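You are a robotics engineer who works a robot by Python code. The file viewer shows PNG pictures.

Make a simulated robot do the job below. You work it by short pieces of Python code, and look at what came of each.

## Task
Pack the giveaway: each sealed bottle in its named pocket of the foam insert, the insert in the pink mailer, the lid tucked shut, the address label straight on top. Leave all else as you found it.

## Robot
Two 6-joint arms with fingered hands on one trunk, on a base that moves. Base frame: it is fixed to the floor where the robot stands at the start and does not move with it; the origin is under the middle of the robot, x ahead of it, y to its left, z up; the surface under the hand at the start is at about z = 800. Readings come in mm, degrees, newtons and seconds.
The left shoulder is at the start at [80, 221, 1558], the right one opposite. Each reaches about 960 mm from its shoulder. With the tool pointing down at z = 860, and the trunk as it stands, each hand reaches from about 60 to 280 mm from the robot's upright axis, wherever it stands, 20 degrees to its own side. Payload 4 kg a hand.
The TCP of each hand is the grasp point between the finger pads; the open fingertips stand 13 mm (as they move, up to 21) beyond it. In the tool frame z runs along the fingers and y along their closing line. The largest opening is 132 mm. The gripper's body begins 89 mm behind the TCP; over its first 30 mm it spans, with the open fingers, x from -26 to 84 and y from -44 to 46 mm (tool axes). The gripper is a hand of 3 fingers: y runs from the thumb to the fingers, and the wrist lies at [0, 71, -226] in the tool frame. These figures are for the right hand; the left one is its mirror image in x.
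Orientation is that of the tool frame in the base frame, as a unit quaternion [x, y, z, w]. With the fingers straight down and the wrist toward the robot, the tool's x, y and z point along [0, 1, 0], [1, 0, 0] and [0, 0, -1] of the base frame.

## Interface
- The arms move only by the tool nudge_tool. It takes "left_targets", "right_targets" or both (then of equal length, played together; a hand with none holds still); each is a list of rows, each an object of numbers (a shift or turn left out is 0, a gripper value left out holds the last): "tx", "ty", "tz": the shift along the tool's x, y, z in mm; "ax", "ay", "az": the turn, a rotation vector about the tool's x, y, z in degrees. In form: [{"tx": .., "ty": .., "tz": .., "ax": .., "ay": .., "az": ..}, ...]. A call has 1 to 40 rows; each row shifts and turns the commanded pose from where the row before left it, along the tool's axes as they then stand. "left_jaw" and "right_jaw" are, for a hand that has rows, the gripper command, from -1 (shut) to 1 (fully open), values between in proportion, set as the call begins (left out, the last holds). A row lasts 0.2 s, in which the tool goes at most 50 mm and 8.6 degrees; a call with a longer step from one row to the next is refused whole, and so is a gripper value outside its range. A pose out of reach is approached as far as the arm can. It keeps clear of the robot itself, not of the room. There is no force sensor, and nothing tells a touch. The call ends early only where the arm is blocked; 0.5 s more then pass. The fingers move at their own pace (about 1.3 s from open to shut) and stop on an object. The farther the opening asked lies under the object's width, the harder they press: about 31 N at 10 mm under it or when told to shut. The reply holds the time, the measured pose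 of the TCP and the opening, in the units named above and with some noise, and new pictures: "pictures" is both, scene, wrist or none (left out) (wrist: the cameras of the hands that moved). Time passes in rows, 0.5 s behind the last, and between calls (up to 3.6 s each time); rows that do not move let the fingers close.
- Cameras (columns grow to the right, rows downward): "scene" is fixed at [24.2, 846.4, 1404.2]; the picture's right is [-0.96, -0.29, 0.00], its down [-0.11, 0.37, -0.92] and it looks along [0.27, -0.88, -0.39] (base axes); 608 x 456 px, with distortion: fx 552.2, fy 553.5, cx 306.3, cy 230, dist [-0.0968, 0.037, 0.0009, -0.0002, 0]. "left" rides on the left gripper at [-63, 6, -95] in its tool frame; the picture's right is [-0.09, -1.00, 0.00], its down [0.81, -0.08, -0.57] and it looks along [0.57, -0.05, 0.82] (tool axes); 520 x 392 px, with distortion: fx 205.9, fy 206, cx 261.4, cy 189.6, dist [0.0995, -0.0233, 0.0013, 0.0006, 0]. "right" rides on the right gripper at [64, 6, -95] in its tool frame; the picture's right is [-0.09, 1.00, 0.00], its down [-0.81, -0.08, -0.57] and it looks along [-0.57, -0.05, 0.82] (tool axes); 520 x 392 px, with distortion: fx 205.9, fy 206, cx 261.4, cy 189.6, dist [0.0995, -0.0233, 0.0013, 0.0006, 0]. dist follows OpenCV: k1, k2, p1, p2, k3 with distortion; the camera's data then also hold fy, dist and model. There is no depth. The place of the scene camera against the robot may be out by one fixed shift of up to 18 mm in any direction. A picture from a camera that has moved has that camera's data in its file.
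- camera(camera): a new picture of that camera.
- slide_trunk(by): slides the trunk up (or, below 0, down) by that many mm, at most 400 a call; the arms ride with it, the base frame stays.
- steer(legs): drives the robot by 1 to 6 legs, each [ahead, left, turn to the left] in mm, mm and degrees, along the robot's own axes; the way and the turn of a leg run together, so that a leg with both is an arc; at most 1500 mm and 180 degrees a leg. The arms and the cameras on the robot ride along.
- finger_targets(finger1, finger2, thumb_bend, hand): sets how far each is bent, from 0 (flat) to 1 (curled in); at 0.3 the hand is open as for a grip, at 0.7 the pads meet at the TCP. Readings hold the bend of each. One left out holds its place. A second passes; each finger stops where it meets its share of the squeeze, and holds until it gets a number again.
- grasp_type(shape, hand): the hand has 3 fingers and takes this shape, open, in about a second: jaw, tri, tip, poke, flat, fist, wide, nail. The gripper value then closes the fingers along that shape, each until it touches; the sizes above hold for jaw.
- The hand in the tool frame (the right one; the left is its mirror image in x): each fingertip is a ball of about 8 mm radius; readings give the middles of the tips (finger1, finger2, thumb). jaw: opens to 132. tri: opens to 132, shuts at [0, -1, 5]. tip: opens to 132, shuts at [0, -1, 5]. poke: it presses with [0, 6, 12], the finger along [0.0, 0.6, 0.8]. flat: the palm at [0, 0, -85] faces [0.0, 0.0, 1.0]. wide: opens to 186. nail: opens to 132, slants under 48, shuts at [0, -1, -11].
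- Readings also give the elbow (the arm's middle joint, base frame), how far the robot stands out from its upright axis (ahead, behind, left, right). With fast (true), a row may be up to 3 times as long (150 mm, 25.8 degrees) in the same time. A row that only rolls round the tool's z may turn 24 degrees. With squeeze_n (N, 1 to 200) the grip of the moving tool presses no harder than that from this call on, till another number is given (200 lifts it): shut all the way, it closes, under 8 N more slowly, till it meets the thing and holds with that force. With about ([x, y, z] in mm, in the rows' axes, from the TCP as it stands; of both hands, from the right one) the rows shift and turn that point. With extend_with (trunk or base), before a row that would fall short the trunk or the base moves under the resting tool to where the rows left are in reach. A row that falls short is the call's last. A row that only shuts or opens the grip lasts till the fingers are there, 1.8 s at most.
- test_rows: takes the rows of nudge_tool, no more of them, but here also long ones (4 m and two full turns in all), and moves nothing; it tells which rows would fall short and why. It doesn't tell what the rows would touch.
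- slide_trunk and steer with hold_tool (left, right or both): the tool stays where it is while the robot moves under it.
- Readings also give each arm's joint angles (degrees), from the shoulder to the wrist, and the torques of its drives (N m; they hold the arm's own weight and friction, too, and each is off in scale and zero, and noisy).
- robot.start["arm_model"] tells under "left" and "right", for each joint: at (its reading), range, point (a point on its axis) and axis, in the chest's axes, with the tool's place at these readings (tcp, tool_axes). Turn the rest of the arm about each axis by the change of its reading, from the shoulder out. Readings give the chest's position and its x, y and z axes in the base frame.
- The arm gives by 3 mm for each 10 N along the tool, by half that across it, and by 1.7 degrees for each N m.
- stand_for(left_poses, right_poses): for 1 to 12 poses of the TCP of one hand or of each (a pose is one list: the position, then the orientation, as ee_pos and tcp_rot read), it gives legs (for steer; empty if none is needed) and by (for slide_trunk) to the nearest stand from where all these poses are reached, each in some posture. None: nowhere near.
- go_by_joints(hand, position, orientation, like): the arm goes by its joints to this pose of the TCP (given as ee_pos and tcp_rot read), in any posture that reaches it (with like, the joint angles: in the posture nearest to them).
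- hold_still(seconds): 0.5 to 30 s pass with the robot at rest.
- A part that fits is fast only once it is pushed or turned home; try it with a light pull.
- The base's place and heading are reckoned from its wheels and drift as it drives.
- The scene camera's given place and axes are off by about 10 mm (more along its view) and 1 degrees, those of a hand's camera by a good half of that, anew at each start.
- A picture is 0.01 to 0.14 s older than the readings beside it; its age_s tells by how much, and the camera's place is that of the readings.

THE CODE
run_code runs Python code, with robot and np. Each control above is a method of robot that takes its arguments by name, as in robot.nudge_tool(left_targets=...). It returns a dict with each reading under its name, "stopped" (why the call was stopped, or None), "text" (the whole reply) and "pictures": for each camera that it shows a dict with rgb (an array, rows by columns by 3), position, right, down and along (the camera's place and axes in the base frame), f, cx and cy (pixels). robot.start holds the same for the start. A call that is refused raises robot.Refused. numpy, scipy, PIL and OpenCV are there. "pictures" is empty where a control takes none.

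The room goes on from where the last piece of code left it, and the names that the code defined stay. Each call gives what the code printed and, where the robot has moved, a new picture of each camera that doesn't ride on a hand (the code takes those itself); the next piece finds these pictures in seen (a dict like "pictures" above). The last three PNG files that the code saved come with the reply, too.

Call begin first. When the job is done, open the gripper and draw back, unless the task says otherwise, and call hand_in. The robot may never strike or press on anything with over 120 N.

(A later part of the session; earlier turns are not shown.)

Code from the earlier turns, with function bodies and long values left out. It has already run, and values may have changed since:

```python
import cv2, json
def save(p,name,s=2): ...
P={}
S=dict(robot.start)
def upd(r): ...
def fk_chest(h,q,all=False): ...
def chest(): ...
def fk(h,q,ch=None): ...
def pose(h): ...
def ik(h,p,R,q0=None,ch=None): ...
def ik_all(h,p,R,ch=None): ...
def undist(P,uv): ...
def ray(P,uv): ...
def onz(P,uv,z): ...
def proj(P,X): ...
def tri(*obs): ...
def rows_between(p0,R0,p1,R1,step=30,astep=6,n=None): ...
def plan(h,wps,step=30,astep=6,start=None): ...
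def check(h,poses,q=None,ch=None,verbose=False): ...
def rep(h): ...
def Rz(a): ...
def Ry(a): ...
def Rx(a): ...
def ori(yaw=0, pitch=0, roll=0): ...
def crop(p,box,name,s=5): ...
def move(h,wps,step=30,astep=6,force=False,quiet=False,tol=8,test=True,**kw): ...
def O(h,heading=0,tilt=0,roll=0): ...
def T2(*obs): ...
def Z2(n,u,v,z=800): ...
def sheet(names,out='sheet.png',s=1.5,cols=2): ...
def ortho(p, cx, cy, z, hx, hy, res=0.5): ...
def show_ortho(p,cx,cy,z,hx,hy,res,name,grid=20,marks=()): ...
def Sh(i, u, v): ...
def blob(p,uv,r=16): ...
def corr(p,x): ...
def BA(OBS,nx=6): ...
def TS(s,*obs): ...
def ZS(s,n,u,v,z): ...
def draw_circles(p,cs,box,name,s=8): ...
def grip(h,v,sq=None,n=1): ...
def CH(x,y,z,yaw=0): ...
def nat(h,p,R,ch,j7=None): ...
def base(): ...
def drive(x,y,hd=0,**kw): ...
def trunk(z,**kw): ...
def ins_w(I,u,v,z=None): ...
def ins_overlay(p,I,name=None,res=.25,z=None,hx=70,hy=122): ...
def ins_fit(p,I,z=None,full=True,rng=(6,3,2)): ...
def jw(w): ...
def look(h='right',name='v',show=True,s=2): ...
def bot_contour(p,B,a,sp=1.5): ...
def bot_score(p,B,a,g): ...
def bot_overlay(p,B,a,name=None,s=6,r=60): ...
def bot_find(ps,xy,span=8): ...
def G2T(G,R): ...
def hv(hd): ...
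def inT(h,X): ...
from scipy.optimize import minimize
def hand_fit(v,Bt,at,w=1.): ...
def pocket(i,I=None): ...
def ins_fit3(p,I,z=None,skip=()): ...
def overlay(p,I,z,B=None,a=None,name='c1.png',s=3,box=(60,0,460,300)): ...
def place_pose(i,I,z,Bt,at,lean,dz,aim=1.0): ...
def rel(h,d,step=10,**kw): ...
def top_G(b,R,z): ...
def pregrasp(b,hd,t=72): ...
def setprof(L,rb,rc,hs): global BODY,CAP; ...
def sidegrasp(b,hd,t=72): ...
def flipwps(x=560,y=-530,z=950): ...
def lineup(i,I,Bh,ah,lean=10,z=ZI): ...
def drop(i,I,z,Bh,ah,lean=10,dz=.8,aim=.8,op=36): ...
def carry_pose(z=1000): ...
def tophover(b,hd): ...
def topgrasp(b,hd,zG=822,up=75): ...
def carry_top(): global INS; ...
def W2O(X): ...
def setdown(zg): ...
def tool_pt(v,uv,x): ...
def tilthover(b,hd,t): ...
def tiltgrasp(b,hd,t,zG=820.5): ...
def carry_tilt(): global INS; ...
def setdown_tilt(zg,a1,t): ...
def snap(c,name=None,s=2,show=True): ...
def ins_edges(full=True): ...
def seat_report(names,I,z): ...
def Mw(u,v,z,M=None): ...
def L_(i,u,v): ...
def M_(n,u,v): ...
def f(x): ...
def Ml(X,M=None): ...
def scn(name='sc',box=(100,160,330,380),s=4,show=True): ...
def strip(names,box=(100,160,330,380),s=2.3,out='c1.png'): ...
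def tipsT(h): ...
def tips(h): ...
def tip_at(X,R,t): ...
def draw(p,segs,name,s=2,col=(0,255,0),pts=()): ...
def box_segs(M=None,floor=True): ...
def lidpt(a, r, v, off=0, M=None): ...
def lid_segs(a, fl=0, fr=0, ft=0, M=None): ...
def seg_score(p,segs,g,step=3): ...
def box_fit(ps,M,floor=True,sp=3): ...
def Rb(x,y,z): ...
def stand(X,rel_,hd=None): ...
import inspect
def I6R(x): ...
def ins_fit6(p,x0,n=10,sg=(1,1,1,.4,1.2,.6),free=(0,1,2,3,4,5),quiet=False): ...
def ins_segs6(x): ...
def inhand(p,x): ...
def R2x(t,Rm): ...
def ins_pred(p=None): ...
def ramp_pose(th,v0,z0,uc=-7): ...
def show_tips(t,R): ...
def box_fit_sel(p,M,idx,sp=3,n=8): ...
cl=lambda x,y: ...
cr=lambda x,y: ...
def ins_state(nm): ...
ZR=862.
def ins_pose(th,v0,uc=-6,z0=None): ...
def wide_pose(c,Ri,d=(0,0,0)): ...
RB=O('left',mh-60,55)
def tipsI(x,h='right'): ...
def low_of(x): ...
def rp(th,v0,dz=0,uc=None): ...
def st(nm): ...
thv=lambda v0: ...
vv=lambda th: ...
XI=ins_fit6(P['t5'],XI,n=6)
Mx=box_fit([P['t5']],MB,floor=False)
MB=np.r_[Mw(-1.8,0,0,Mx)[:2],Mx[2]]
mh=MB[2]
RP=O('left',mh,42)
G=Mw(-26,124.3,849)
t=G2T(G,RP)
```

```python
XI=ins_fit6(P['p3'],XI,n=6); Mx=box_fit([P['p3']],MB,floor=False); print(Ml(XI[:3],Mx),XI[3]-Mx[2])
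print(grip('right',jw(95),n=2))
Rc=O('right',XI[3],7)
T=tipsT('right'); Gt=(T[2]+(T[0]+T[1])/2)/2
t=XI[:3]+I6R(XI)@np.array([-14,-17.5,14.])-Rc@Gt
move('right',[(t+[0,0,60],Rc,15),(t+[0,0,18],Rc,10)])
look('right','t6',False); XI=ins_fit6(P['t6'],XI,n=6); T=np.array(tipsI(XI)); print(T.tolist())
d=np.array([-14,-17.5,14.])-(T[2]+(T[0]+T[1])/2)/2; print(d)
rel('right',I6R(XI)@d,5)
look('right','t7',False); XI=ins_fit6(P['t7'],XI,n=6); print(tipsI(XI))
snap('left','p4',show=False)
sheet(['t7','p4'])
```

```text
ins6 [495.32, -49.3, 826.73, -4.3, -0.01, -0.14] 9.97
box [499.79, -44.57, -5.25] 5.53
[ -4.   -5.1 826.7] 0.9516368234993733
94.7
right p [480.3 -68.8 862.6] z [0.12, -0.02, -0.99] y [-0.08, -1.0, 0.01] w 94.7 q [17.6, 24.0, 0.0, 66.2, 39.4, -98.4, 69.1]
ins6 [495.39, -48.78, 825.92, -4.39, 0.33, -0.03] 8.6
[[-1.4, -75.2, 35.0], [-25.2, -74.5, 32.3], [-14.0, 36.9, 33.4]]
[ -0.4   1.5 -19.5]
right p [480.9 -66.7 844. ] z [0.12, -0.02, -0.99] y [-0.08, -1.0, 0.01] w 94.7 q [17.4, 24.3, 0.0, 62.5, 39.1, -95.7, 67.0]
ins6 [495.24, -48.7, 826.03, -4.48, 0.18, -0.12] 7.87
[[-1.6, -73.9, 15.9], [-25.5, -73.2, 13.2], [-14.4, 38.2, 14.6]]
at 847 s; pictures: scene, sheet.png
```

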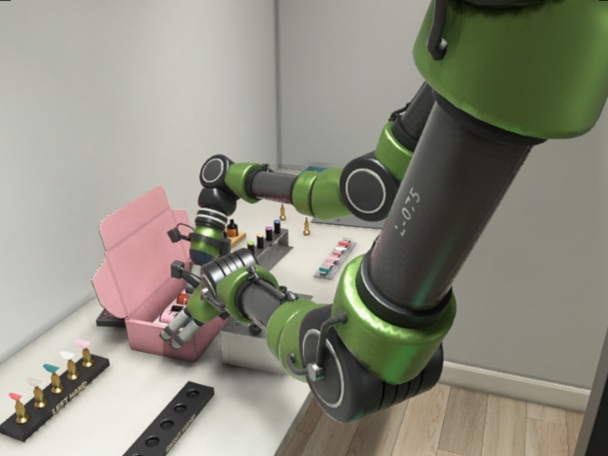

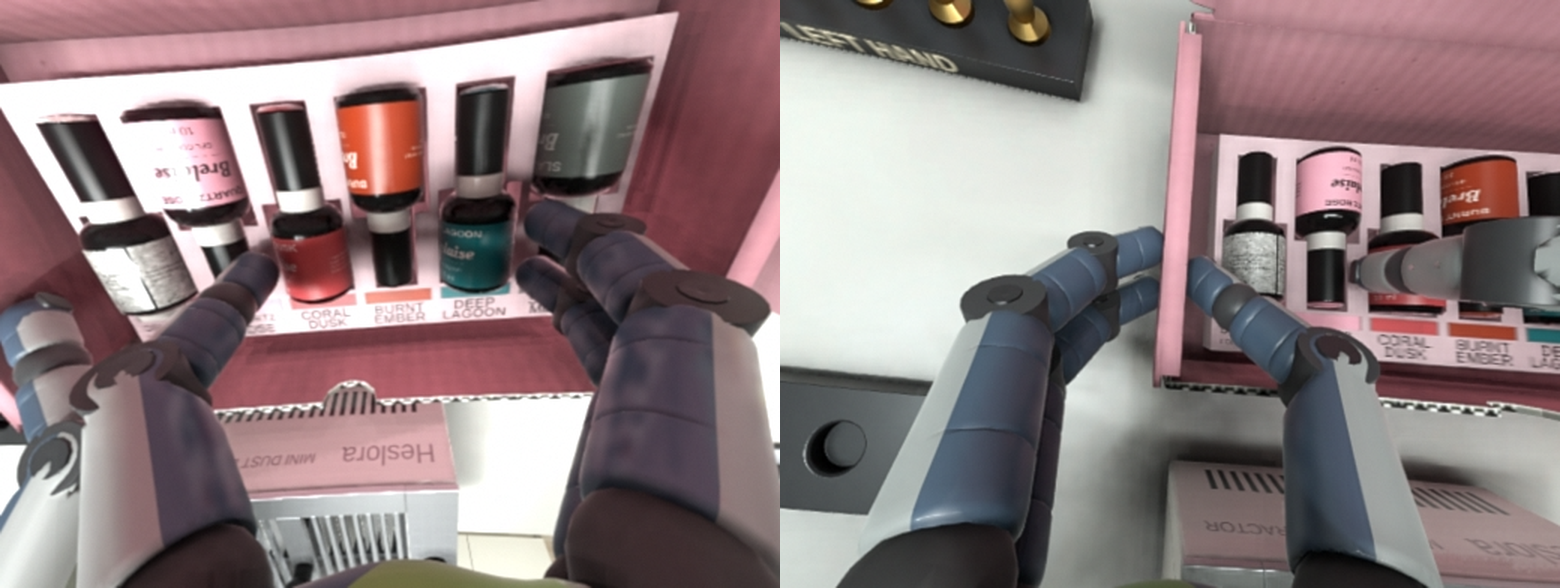

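```python
rel('right',np.array([0,0,-1.5]),2,quiet=True)
print(grip('right',jw(72),sq=7,n=5))
look('right','t8',False); XI=ins_fit6(P['t8'],XI,n=6); print(tipsI(XI)); HT,HR=inhand(P['t8'],XI)
p,R=pose('right')
move('right',[(p+Rz(mh)@np.array([7.5,4.3,0]),Rz(-1.0)@R,1.5,.3)])
look('right','t9',False); XI=ins_fit6(P['t9'],ins_pred(P['t9']),n=6); print(tipsI(XI),Ml(XI[:3]))
snap('left','p5',show=False)
sheet(['t9','p5'])
```

```text
85.4
ins6 [493.82, -49.17, 825.47, -4.48, 0.23, -0.15] 7.73
[[-1.9, -69.0, 14.1], [-25.3, -69.9, 11.2], [-14.1, 34.5, 12.7]]
right p [485.9 -62.8 843.2] z [0.12, -0.02, -0.99] y [-0.09, -1.0, 0.01] w 84.0 q [16.9, 25.2, 0.0, 61.0, 39.4, -94.1, 67.7]
ins6 [499.87, -46.4, 825.36, -3.78, 0.14, -0.11] 7.55
[[-0.8, -68.6, 14.5], [-24.8, -69.7, 11.7], [-9.8, 33.9, 12.7]] [  2.9  -1.6 825.4]
at 862 s; pictures: scene, sheet.png
```

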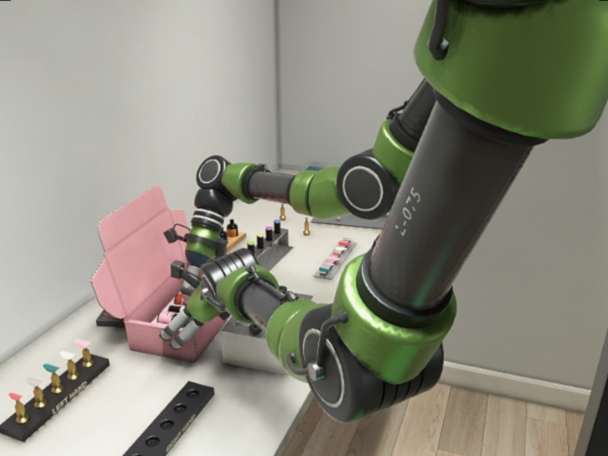

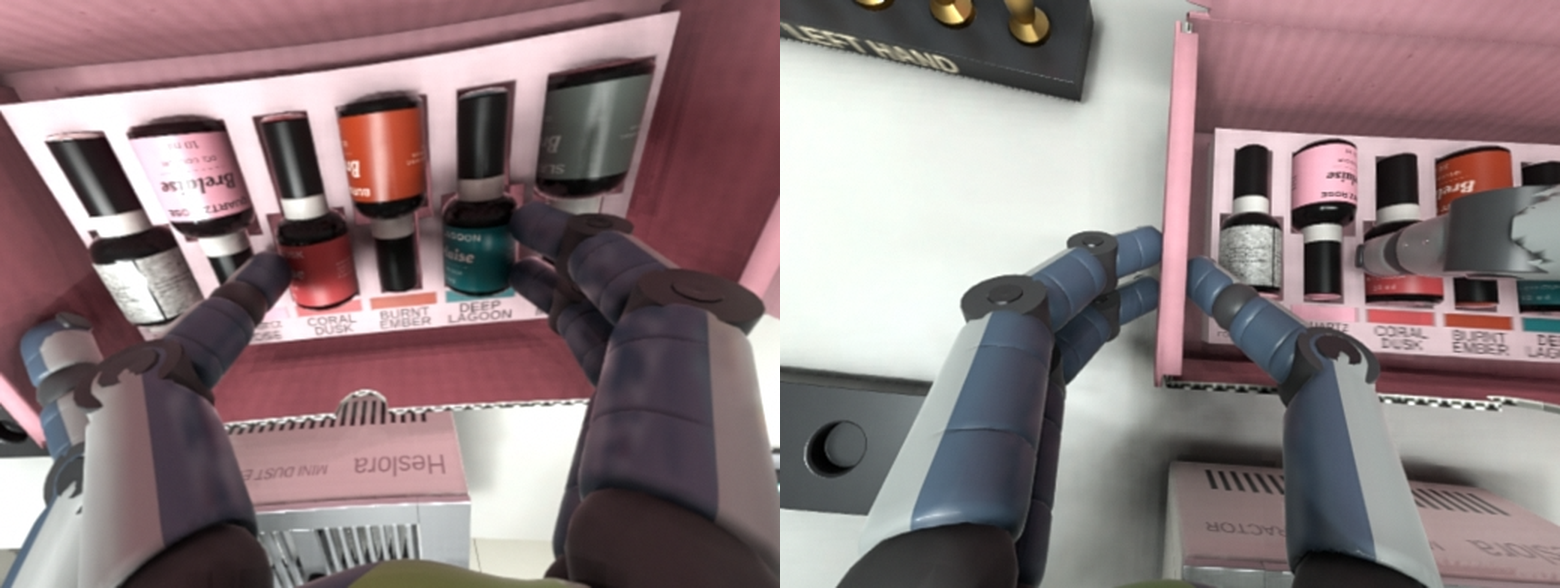

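```python
print(grip('right',jw(72),sq=1.5,n=2),grip('right',jw(91),n=2))
p,R=pose('right')
move('right',[(p+Rz(mh)@np.array([0,0,12.]),R,4),(p+Rz(mh)@np.array([-8,0,55.]),R,10),(Mw(-25,-20,930),O('right',mh,18),15)])
look('right','t10',False); XI=ins_fit6(P['t10'],XI,n=6); Mx=box_fit([P['t10']],MB,floor=False); print(Ml(XI[:3],Mx),XI[3]-Mx[2])
draw(P['t10'],box_segs(Mx,False)+ins_segs6(XI),'d.png')
```

```text
85.2 90.3
right p [470.7 -62.3 930.3] z [0.31, -0.02, -0.95] y [-0.1, -1.0, -0.01] w 90.2 q [19.6, 15.8, 0.0, 87.7, 44.6, -101.4, 71.1]
ins6 [500.64, -46.62, 824.68, -3.71, 0.18, -0.2] 9.88
box [503.81, -44.43, -4.46] 6.52
[ -3.   -2.4 824.7] 0.7516218077626045
at 869 s; pictures: scene, d.png
```

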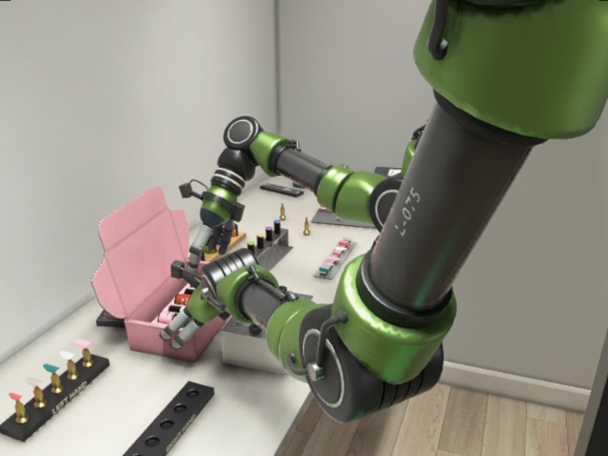

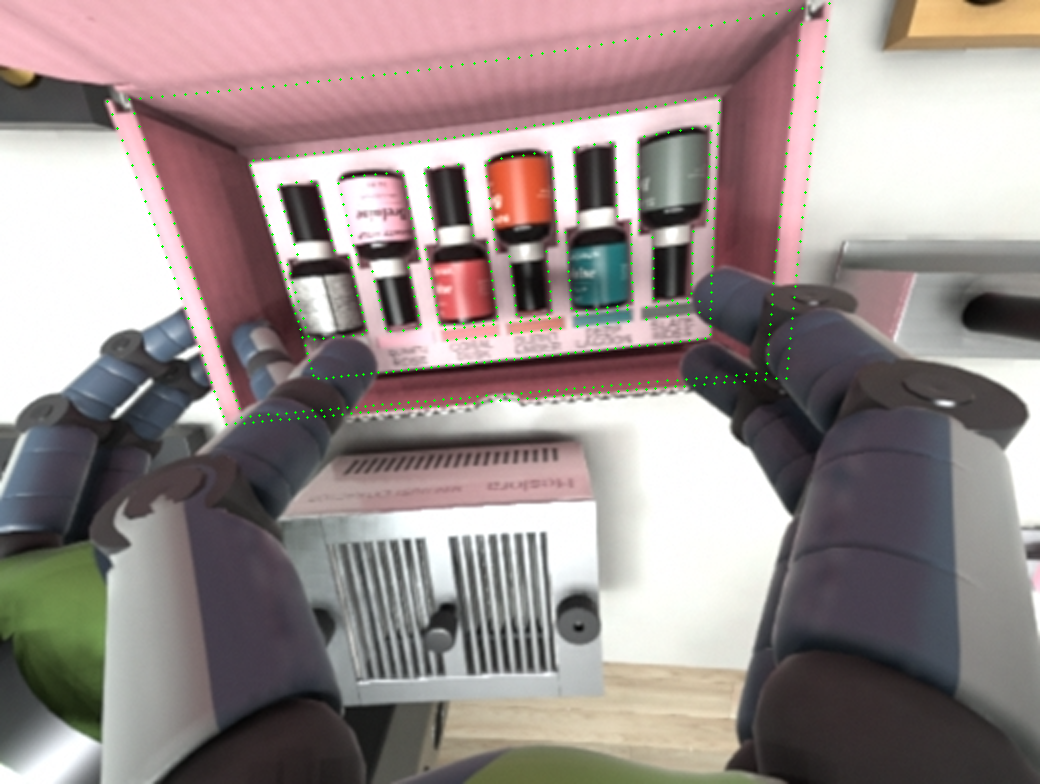

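```python
MB=np.r_[Mw(-2.5,0,0,Mx)[:2],Mx[2]]; mh=MB[2]; print(MB)
def lidR(a):  # columns: outward normal (back), v, r
    return Rz(mh)@Ry(a)
def flap_pose(h,a,f,w=34,r=90,tl=25,off=1.5,vc=115.5):
    sg=-1 if h=='right' else 1
    L=lidR(a); c=lidpt(a,r,sg*vc,off)
    F=L@Rz(-sg*(90-f))            # frame in which the flap points to -x
    R=F@O(h,0,tl); G=c+F@np.array([-w,0,0])
    return G2T(G,R),R
b=base(); print(S['chest position'])
for z in (1455,1520,1580):
  ch=CH(b[0],b[1],z,b[2])
  for h in ('right','left'):
    for a in (-15,):
        out=[]
        for f in (0,45,90,110):
            t,R=flap_pose(h,a,f); q,e=nat(h,t,R,ch); out.append((f,round(float(e),1),q[[0,1,3,4,5,6]].round(0).tolist()))
        print(z,h,a,out)
  for a in (15,-15):
    q,e=nat('right',lidpt(a,170,-60,-15),O('right',mh-90,0),ch); print('  hook',a,round(e,1),q.round(0))
for f in (0,45,90): 
    t,R=flap_pose('right',-15,f); print(f,Ml(t),Ml(t+R@np.array([0,71,-226])),Ml(t+R@np.array([84,0,-100])))
```

```text
[501.3 -44.2  -4.5]
[-75.4, 326.7, 1453.6]
1455 right -15 [(0, 23.8, [26.0, 62.0, 12.0, 4.0, -104.0, -41.0]), (45, 0.0, [32.0, 39.0, 48.0, 35.0, -114.0, 1.0]), (90, 0.0, [31.0, 18.0, 79.0, 54.0, -93.0, 45.0]), (110, 0.0, [28.0, 12.0, 87.0, 53.0, -76.0, 62.0])]
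1455 left -15 [(0, 0.0, [-23.0, 48.0, 38.0, 30.0, -100.0, 17.0]), (45, 0.0, [-28.0, 26.0, 72.0, 38.0, -77.0, 59.0]), (90, 0.0, [-40.0, 21.0, 74.0, 11.0, -43.0, 114.0]), (110, 0.0, [-45.0, 26.0, 67.0, -18.0, -37.0, 153.0])]
  hook 15 0.0 [ 12.  37.   0.  73.  11. -71. 164.]
  hook -15 0.0 [ 15.  23.   0.  94.  12. -79. 163.]
1520 right -15 [(0, 45.4, [26.0, 57.0, 12.0, 4.0, -97.0, -41.0]), (45, 0.0, [32.0, 47.0, 23.0, 32.0, -99.0, -10.0]), (90, 0.0, [31.0, 19.0, 67.0, 54.0, -86.0, 35.0]), (110, 0.0, [28.0, 12.0, 76.0, 56.0, -70.0, 53.0])]
1520 left -15 [(0, 9.2, [-24.0, 55.0, 12.0, 30.0, -84.0, 8.0]), (45, 0.0, [-28.0, 27.0, 59.0, 41.0, -68.0, 52.0]), (90, 0.0, [-40.0, 23.0, 61.0, 14.0, -31.0, 110.0]), (110, 0.0, [-45.0, 28.0, 52.0, -26.0, -26.0, 162.0])]
  hook 15 0.0 [ 12.  35.   0.  65.  12. -61. 162.]
  hook -15 0.0 [ 15.  20.   0.  87.  13. -69. 161.]
1580 right -15 [(0, 69.0, [26.0, 53.0, 12.0, 3.0, -91.0, -40.0]), (45, 25.0, [32.0, 48.0, 12.0, 32.0, -88.0, -14.0]), (90, 0.0, [31.0, 22.0, 51.0, 55.0, -79.0, 25.0]), (110, 0.0, [28.0, 15.0, 62.0, 60.0, -64.0, 42.0])]
1580 left -15 [(0, 35.4, [-24.0, 51.0, 12.0, 30.0, -77.0, 6.0]), (45, 0.0, [-28.0, 31.0, 41.0, 45.0, -58.0, 42.0]), (90, 0.0, [-40.0, 27.0, 43.0, 24.0, -19.0, 100.0]), (110, 0.0, [-45.0, 36.0, 26.0, -61.0, -12.0, -161.0])]
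  hook 15 0.0 [ 12.  35.   0.  54.  13. -51. 159.]
  hook -15 0.0 [ 15.  19.   0.  78.  14. -60. 159.]
0 [  40.6 -151.5  953.4] [  56.1 -247.  1169.7] [   7.9 -117.6 1075.3]
45 [  16.  -140.9  946.9] [ -53.8 -258.7 1140.2] [   6.5 -117.  1074.9]
90 [   5.8 -115.5  944.1] [-139.5 -186.5 1117.2] [   5.9 -115.5 1074.7]
at 869 s; pictures: none, as the robot has not moved
```

```python
Rh=O('right',mh-90,0)
grip('right',jw(40),n=2)
th=tipsT('right')[2]
hook=lambda a,r,off: lidpt(a,r,-60,off)-Rh@th
move('right',[(Mw(-20,-70,1000),O('right',mh-30,22),25),(Mw(0,-65,1065),O('right',mh-80,5),25,8),(hook(15,205,18),Rh,25)])
look('right','k0',False); draw(P['k0'],box_segs(MB,False)+lid_segs(15),'d.png')
```

```text
right p [ 600.8 -112.7 1060.3] z [-0.0, -0.0, -1.0] y [-1.0, 0.08, 0.0] w 40.0 q [11.8, 38.9, 0.0, 74.5, 10.3, -74.6, 165.0]
at 876 s; pictures: scene, d.png
```

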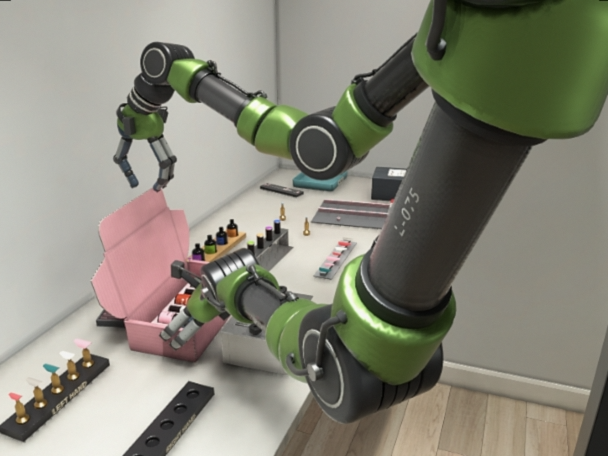

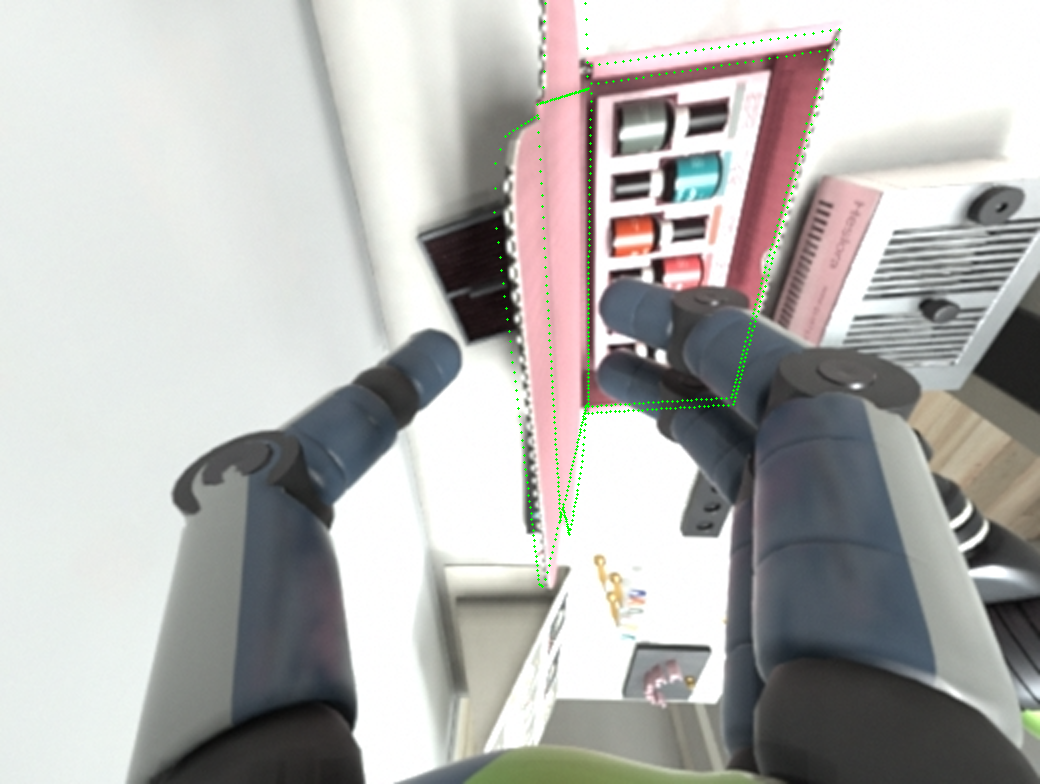

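```python
move('right',[(hook(15,166,15),Rh,12)]+[(hook(a,166,8),Rh,5) for a in (14,10,5,0)])
look('right','k1',False); draw(P['k1'],box_segs(MB,False)+lid_segs(0),'d.png')
scn('sc',(70,130,290,370),4)
```

```text
right p [ 538.8 -106.1 1031.4] z [-0.0, -0.0, -1.0] y [-1.0, 0.08, 0.0] w 41.2 q [13.4, 28.2, 0.0, 88.0, 11.2, -77.6, 164.1]
at 880 s; pictures: scene, d.png, sc.png
```

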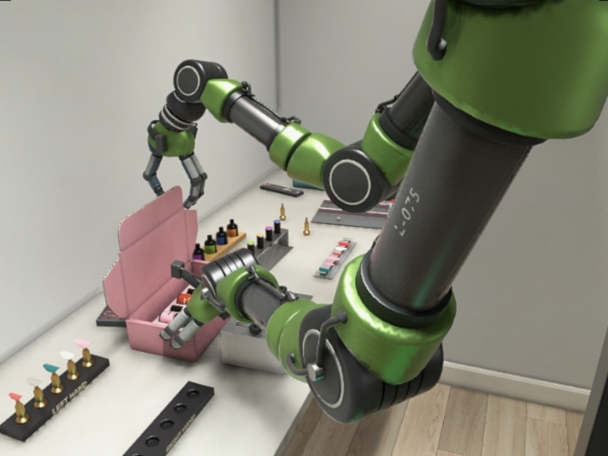

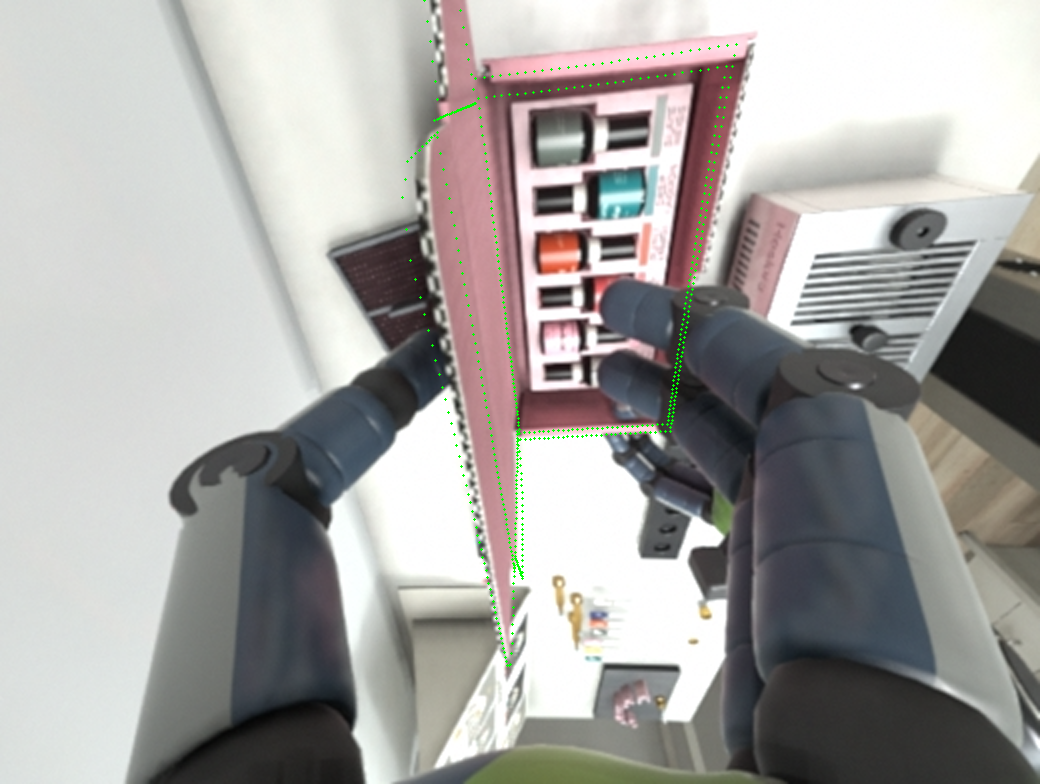

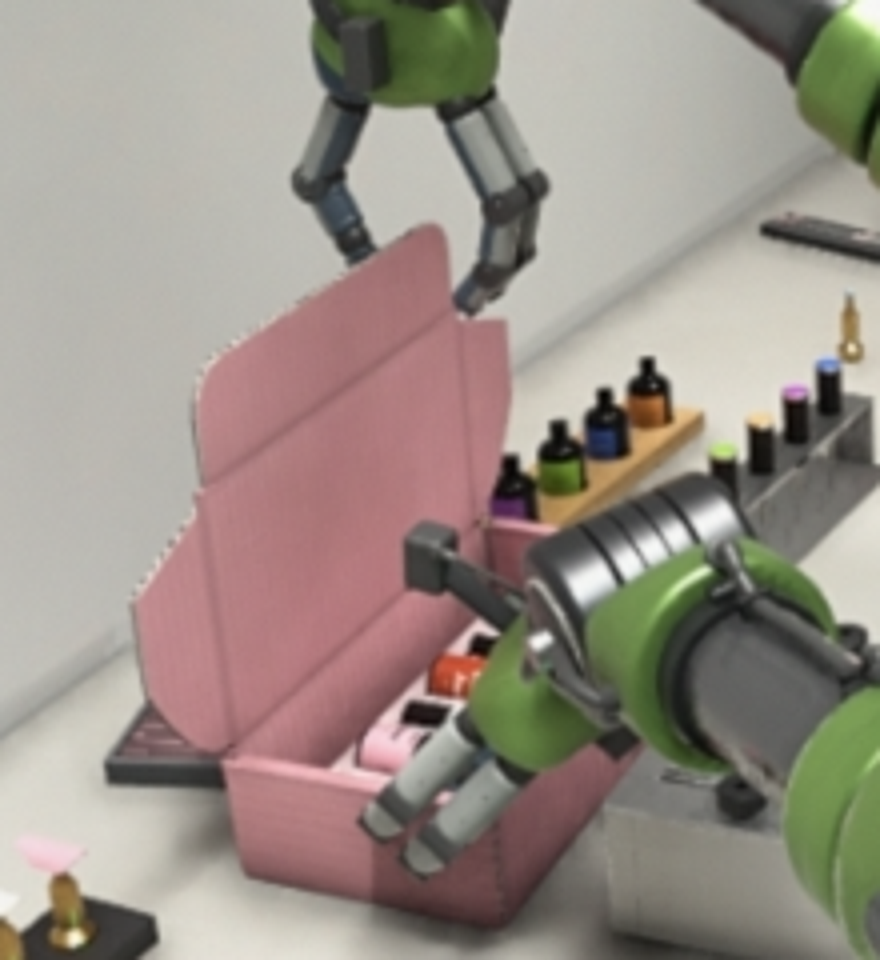

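```python
Mx=box_fit([P['k1']],MB+[-4,0,-2],floor=False)
print(grip('left',-1,sq=22,n=2))
move('right',[(hook(a,166,8),Rh,5) for a in (-5,-10,-16)])
look('right','k2',False); scn('s1',show=False)
move('right',[(hook(-6,168,8),Rh,8)])
look('right','k3',False); scn('s2',show=False)
strip(['s1','s2'],(70,130,290,370),3.5); sheet(['k2','k3'])
```

```text
box [498.79, -47.86, -6.29] 6.69
6.4
right p [ 491.2 -104.4 1028.8] z [-0.0, -0.0, -1.0] y [-1.0, 0.08, -0.0] w 39.3 q [15.0, 21.6, 0.0, 98.2, 12.2, -81.3, 163.3]
right p [ 520.7 -106.7 1033.4] z [-0.0, 0.0, -1.0] y [-1.0, 0.08, 0.0] w 39.6 q [14.0, 26.0, 0.0, 92.1, 11.6, -79.6, 163.9]
at 886 s; pictures: scene, c1.png, sheet.png
```

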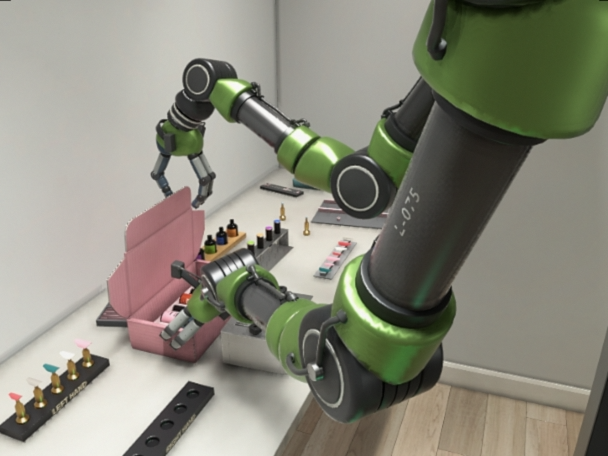

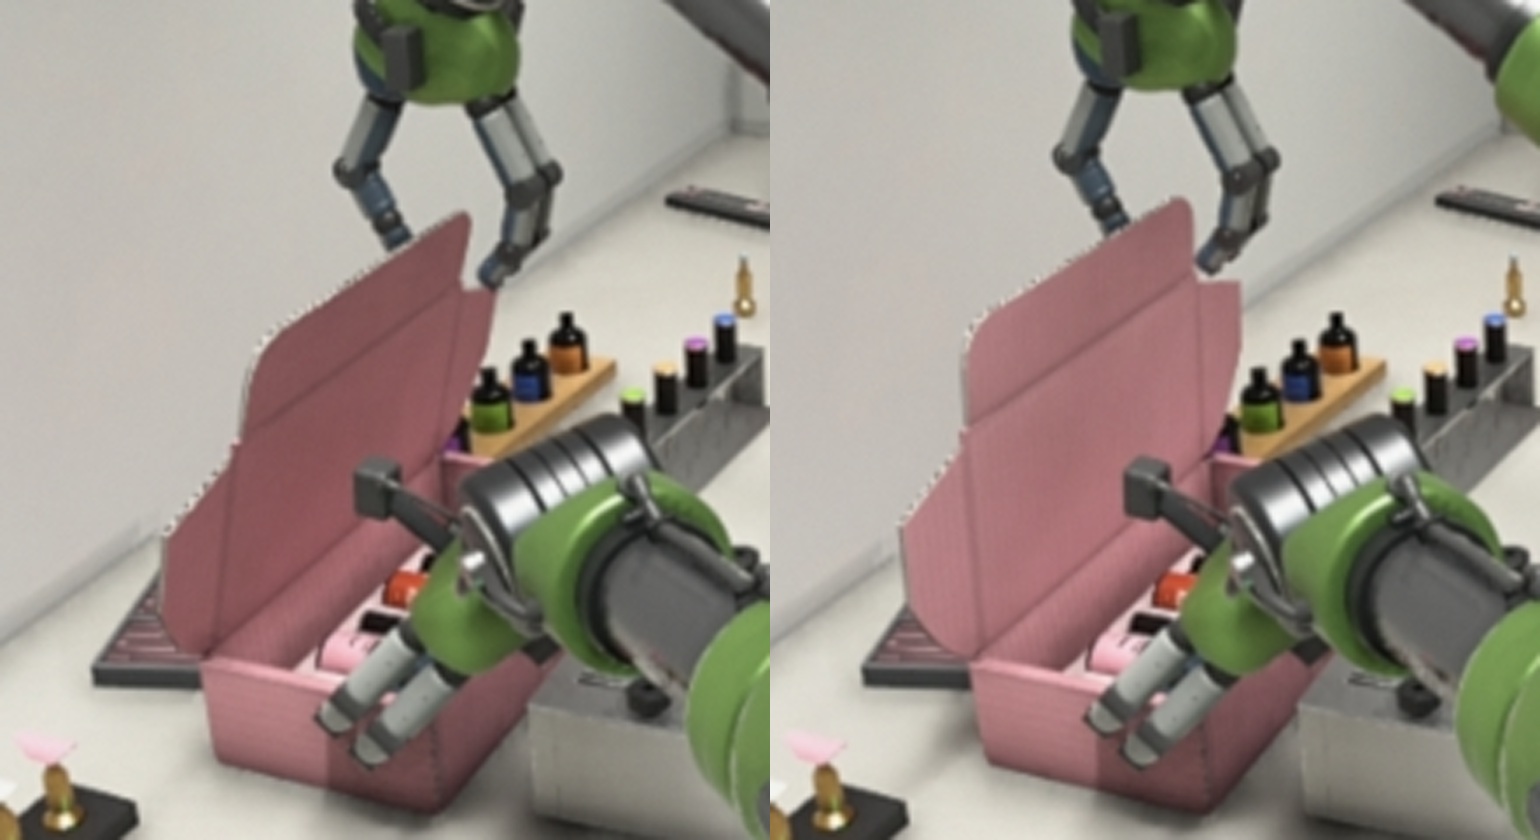

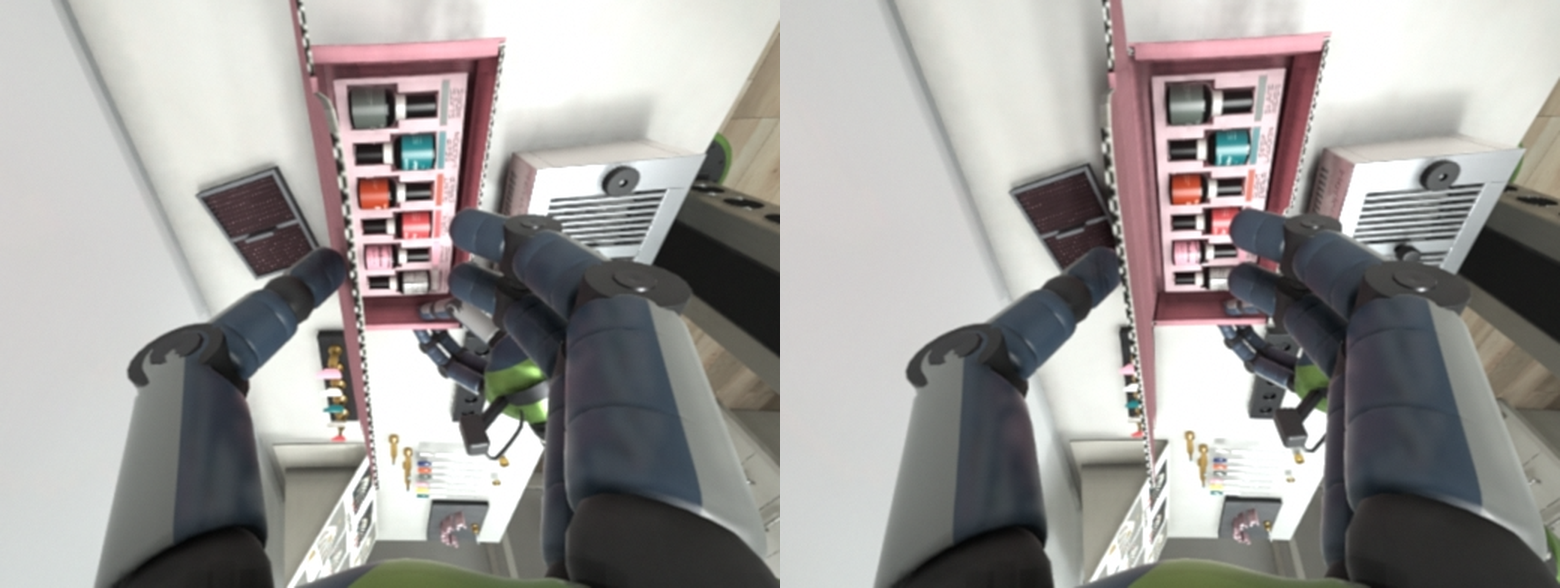

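```python
def lid_fit(ps,x0,free=(0,1,2,3),M=None,sg=(3,5,5,5),n=8,quiet=False):
    gs=[cv2.GaussianBlur(p['rgb'].astype(np.float32),(0,0),.9) for p in ps]; x0=np.array(x0,float); free=list(free); sg=np.array(sg,float)[free]
    def full(y): x=x0.copy(); x[free]=y; return x
    f=lambda y:-sum(seg_score(p,lid_segs(*full(y),M=M)[3:],g) for p,g in zip(ps,gs))
    best=None
    for k in range(n):
        y0=x0[free]+(0 if k==0 else np.random.randn(len(free))*sg)
        s=minimize(f,y0,method='Nelder-Mead',options=dict(initial_simplex=np.vstack([y0,y0+np.diag(sg/2)]),xatol=.1,fatol=.002,maxfev=150))
        if best is None or s.fun<best.fun: best=s
    if not quiet: print('lid',full(best.x).round(1).tolist(),round(-best.fun,2))
    return full(best.x)
Mx=box_fit([P['k3']],Mx,floor=False); MB=Mx.copy(); mh=MB[2]
move('right',[(hook(0,168,8),Rh,8)],right_jaw=jw(70))
look('right','k4',False); scn('s3',show=False)
move('right',[(hook(6,168,8),Rh,8)])
look('right','k5',False); scn('s4',show=False)
for nm in ('k2','k3','k4','k5'):
    t,R=P[nm]['tcp']; print(nm,Ml(t))
draw(P['k5'],box_segs(MB,False)+lid_segs(0)+lid_segs(10)[3:],'d.png')
strip(['s3','s4'],(70,130,290,370),3.5)
```

```text
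box [494.56, -46.85, -8.09] 6.74
right p [ 526.2 -114.1 1033.4] z [0.0, 0.0, -1.0] y [-1.0, 0.07, -0.0] w 69.1 q [14.7, 26.9, 0.0, 90.6, 12.2, -78.9, 163.2]
right p [ 544.6 -116.3 1031.5] z [-0.0, 0.0, -1.0] y [-1.0, 0.09, 0.0] w 69.0 q [14.1, 29.9, 0.0, 85.6, 11.5, -77.1, 163.8]
k2 [   4.3  -56.9 1028.4]
k3 [  34.4  -55.2 1033.2]
k4 [  40.3  -61.9 1033.7]
k5 [  59.1  -63.1 1031.1]
at 889 s; pictures: scene, d.png, c1.png
```

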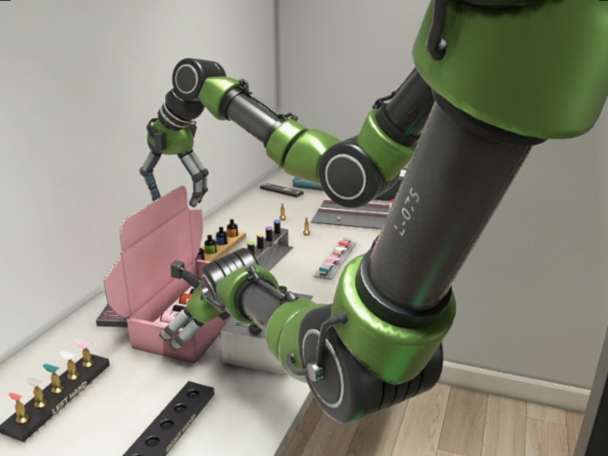

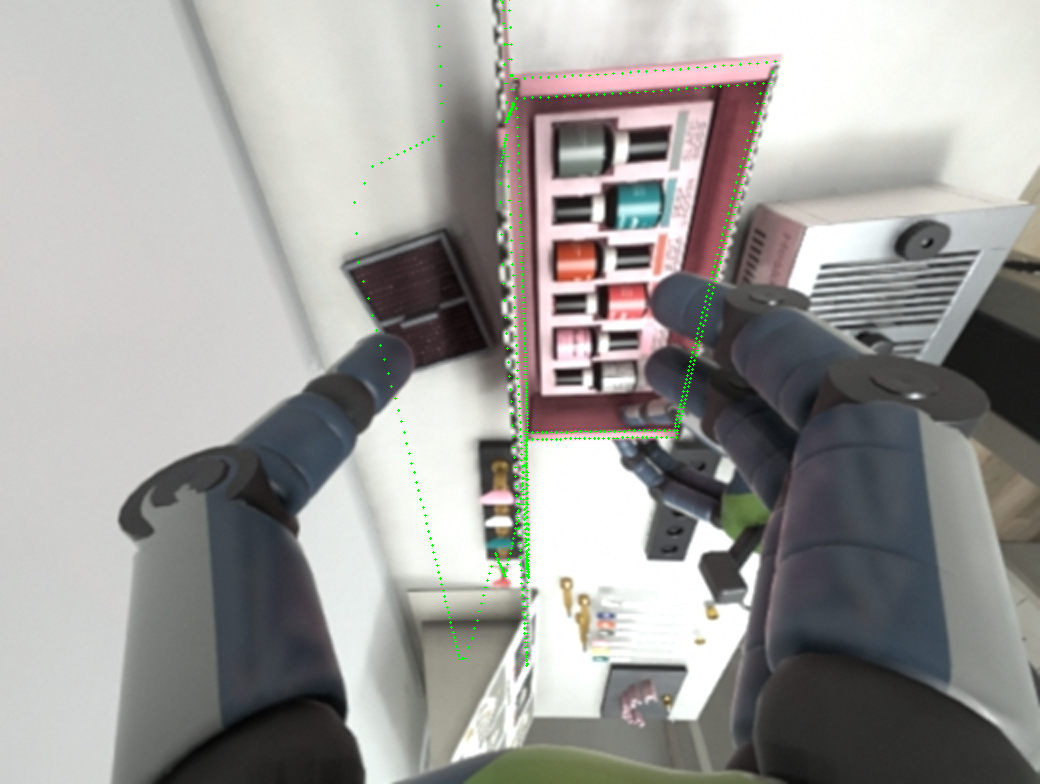

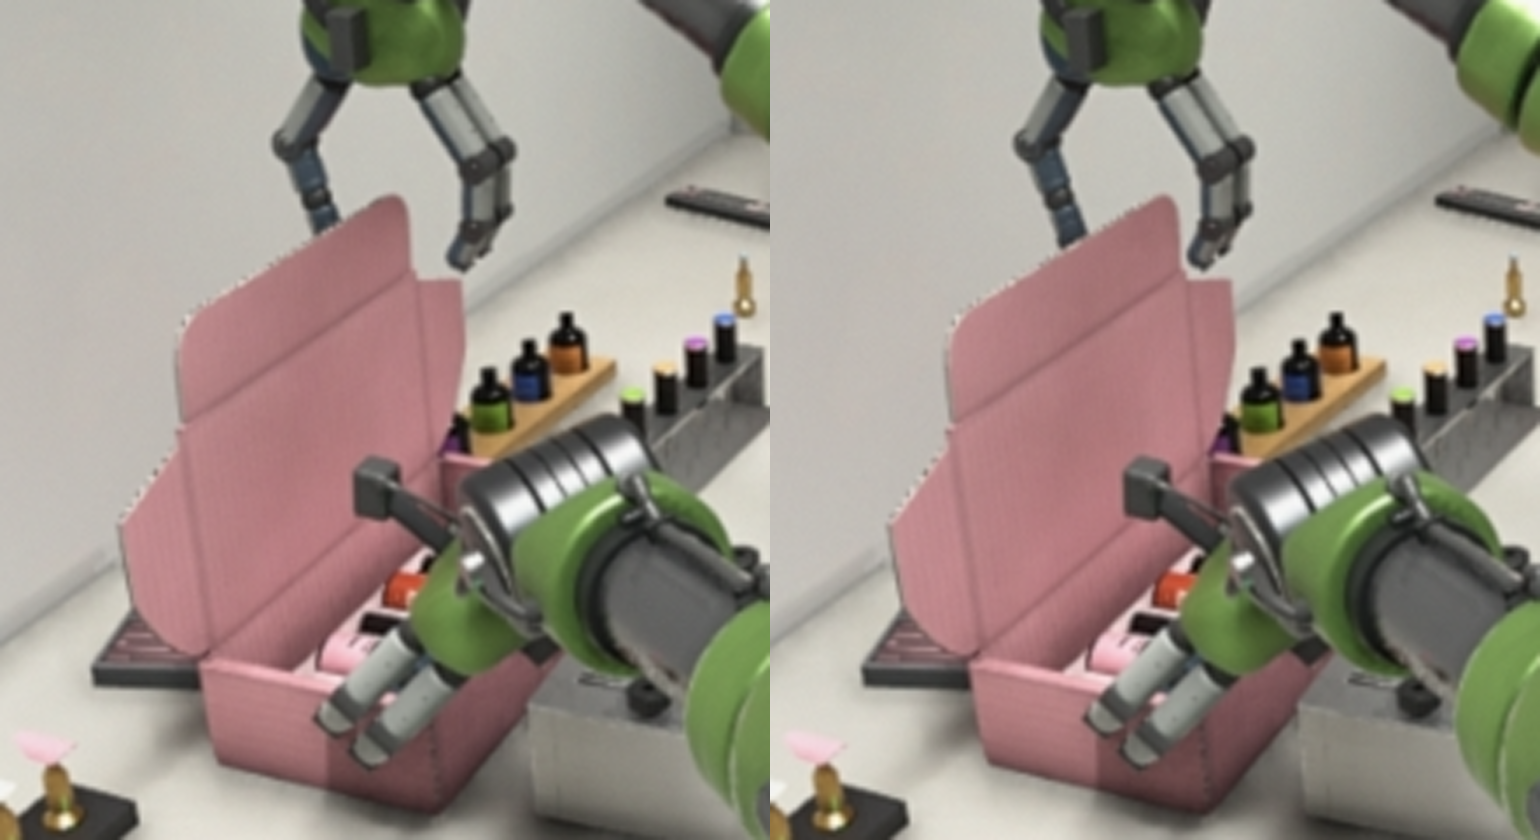

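```python
th=tipsT('right')[2]
hk=lambda a,r,off,v=-60,R=None: lidpt(a,r,v,off)-(Rh if R is None else R)@th
move('right',[(hk(a,166,11),Rh,6) for a in (0,-8,-16,-24,-32)])
look('right','k6',False); scn('s5',show=False)
move('right',[(hk(a,168,11),Rh,8) for a in (-22,-12,-4)])
look('right','k7',False); scn('s6',show=False)
Mx=box_fit([P['k7']],MB,floor=False)
strip(['s5','s6'],(70,130,290,370),3.5)
draw(P['k7'],box_segs(Mx,False)+lid_segs(-18,M=Mx),'d.png')
```

```text
right p [ 428.2  -97.9 1015.2] z [0.01, -0.0, -1.0] y [-1.0, 0.08, -0.01] w 69.1 q [18.0, 12.4, 0.0, 109.2, 14.0, -83.2, 161.2]
right p [ 505.7 -111.2 1034.6] z [-0.01, 0.01, -1.0] y [-1.0, 0.08, 0.01] w 69.7 q [15.3, 24.5, 0.0, 94.7, 12.5, -81.4, 163.2]
box [492.43, -40.47, -9.12] 6.84
at 898 s; pictures: scene, c1.png, d.png
```

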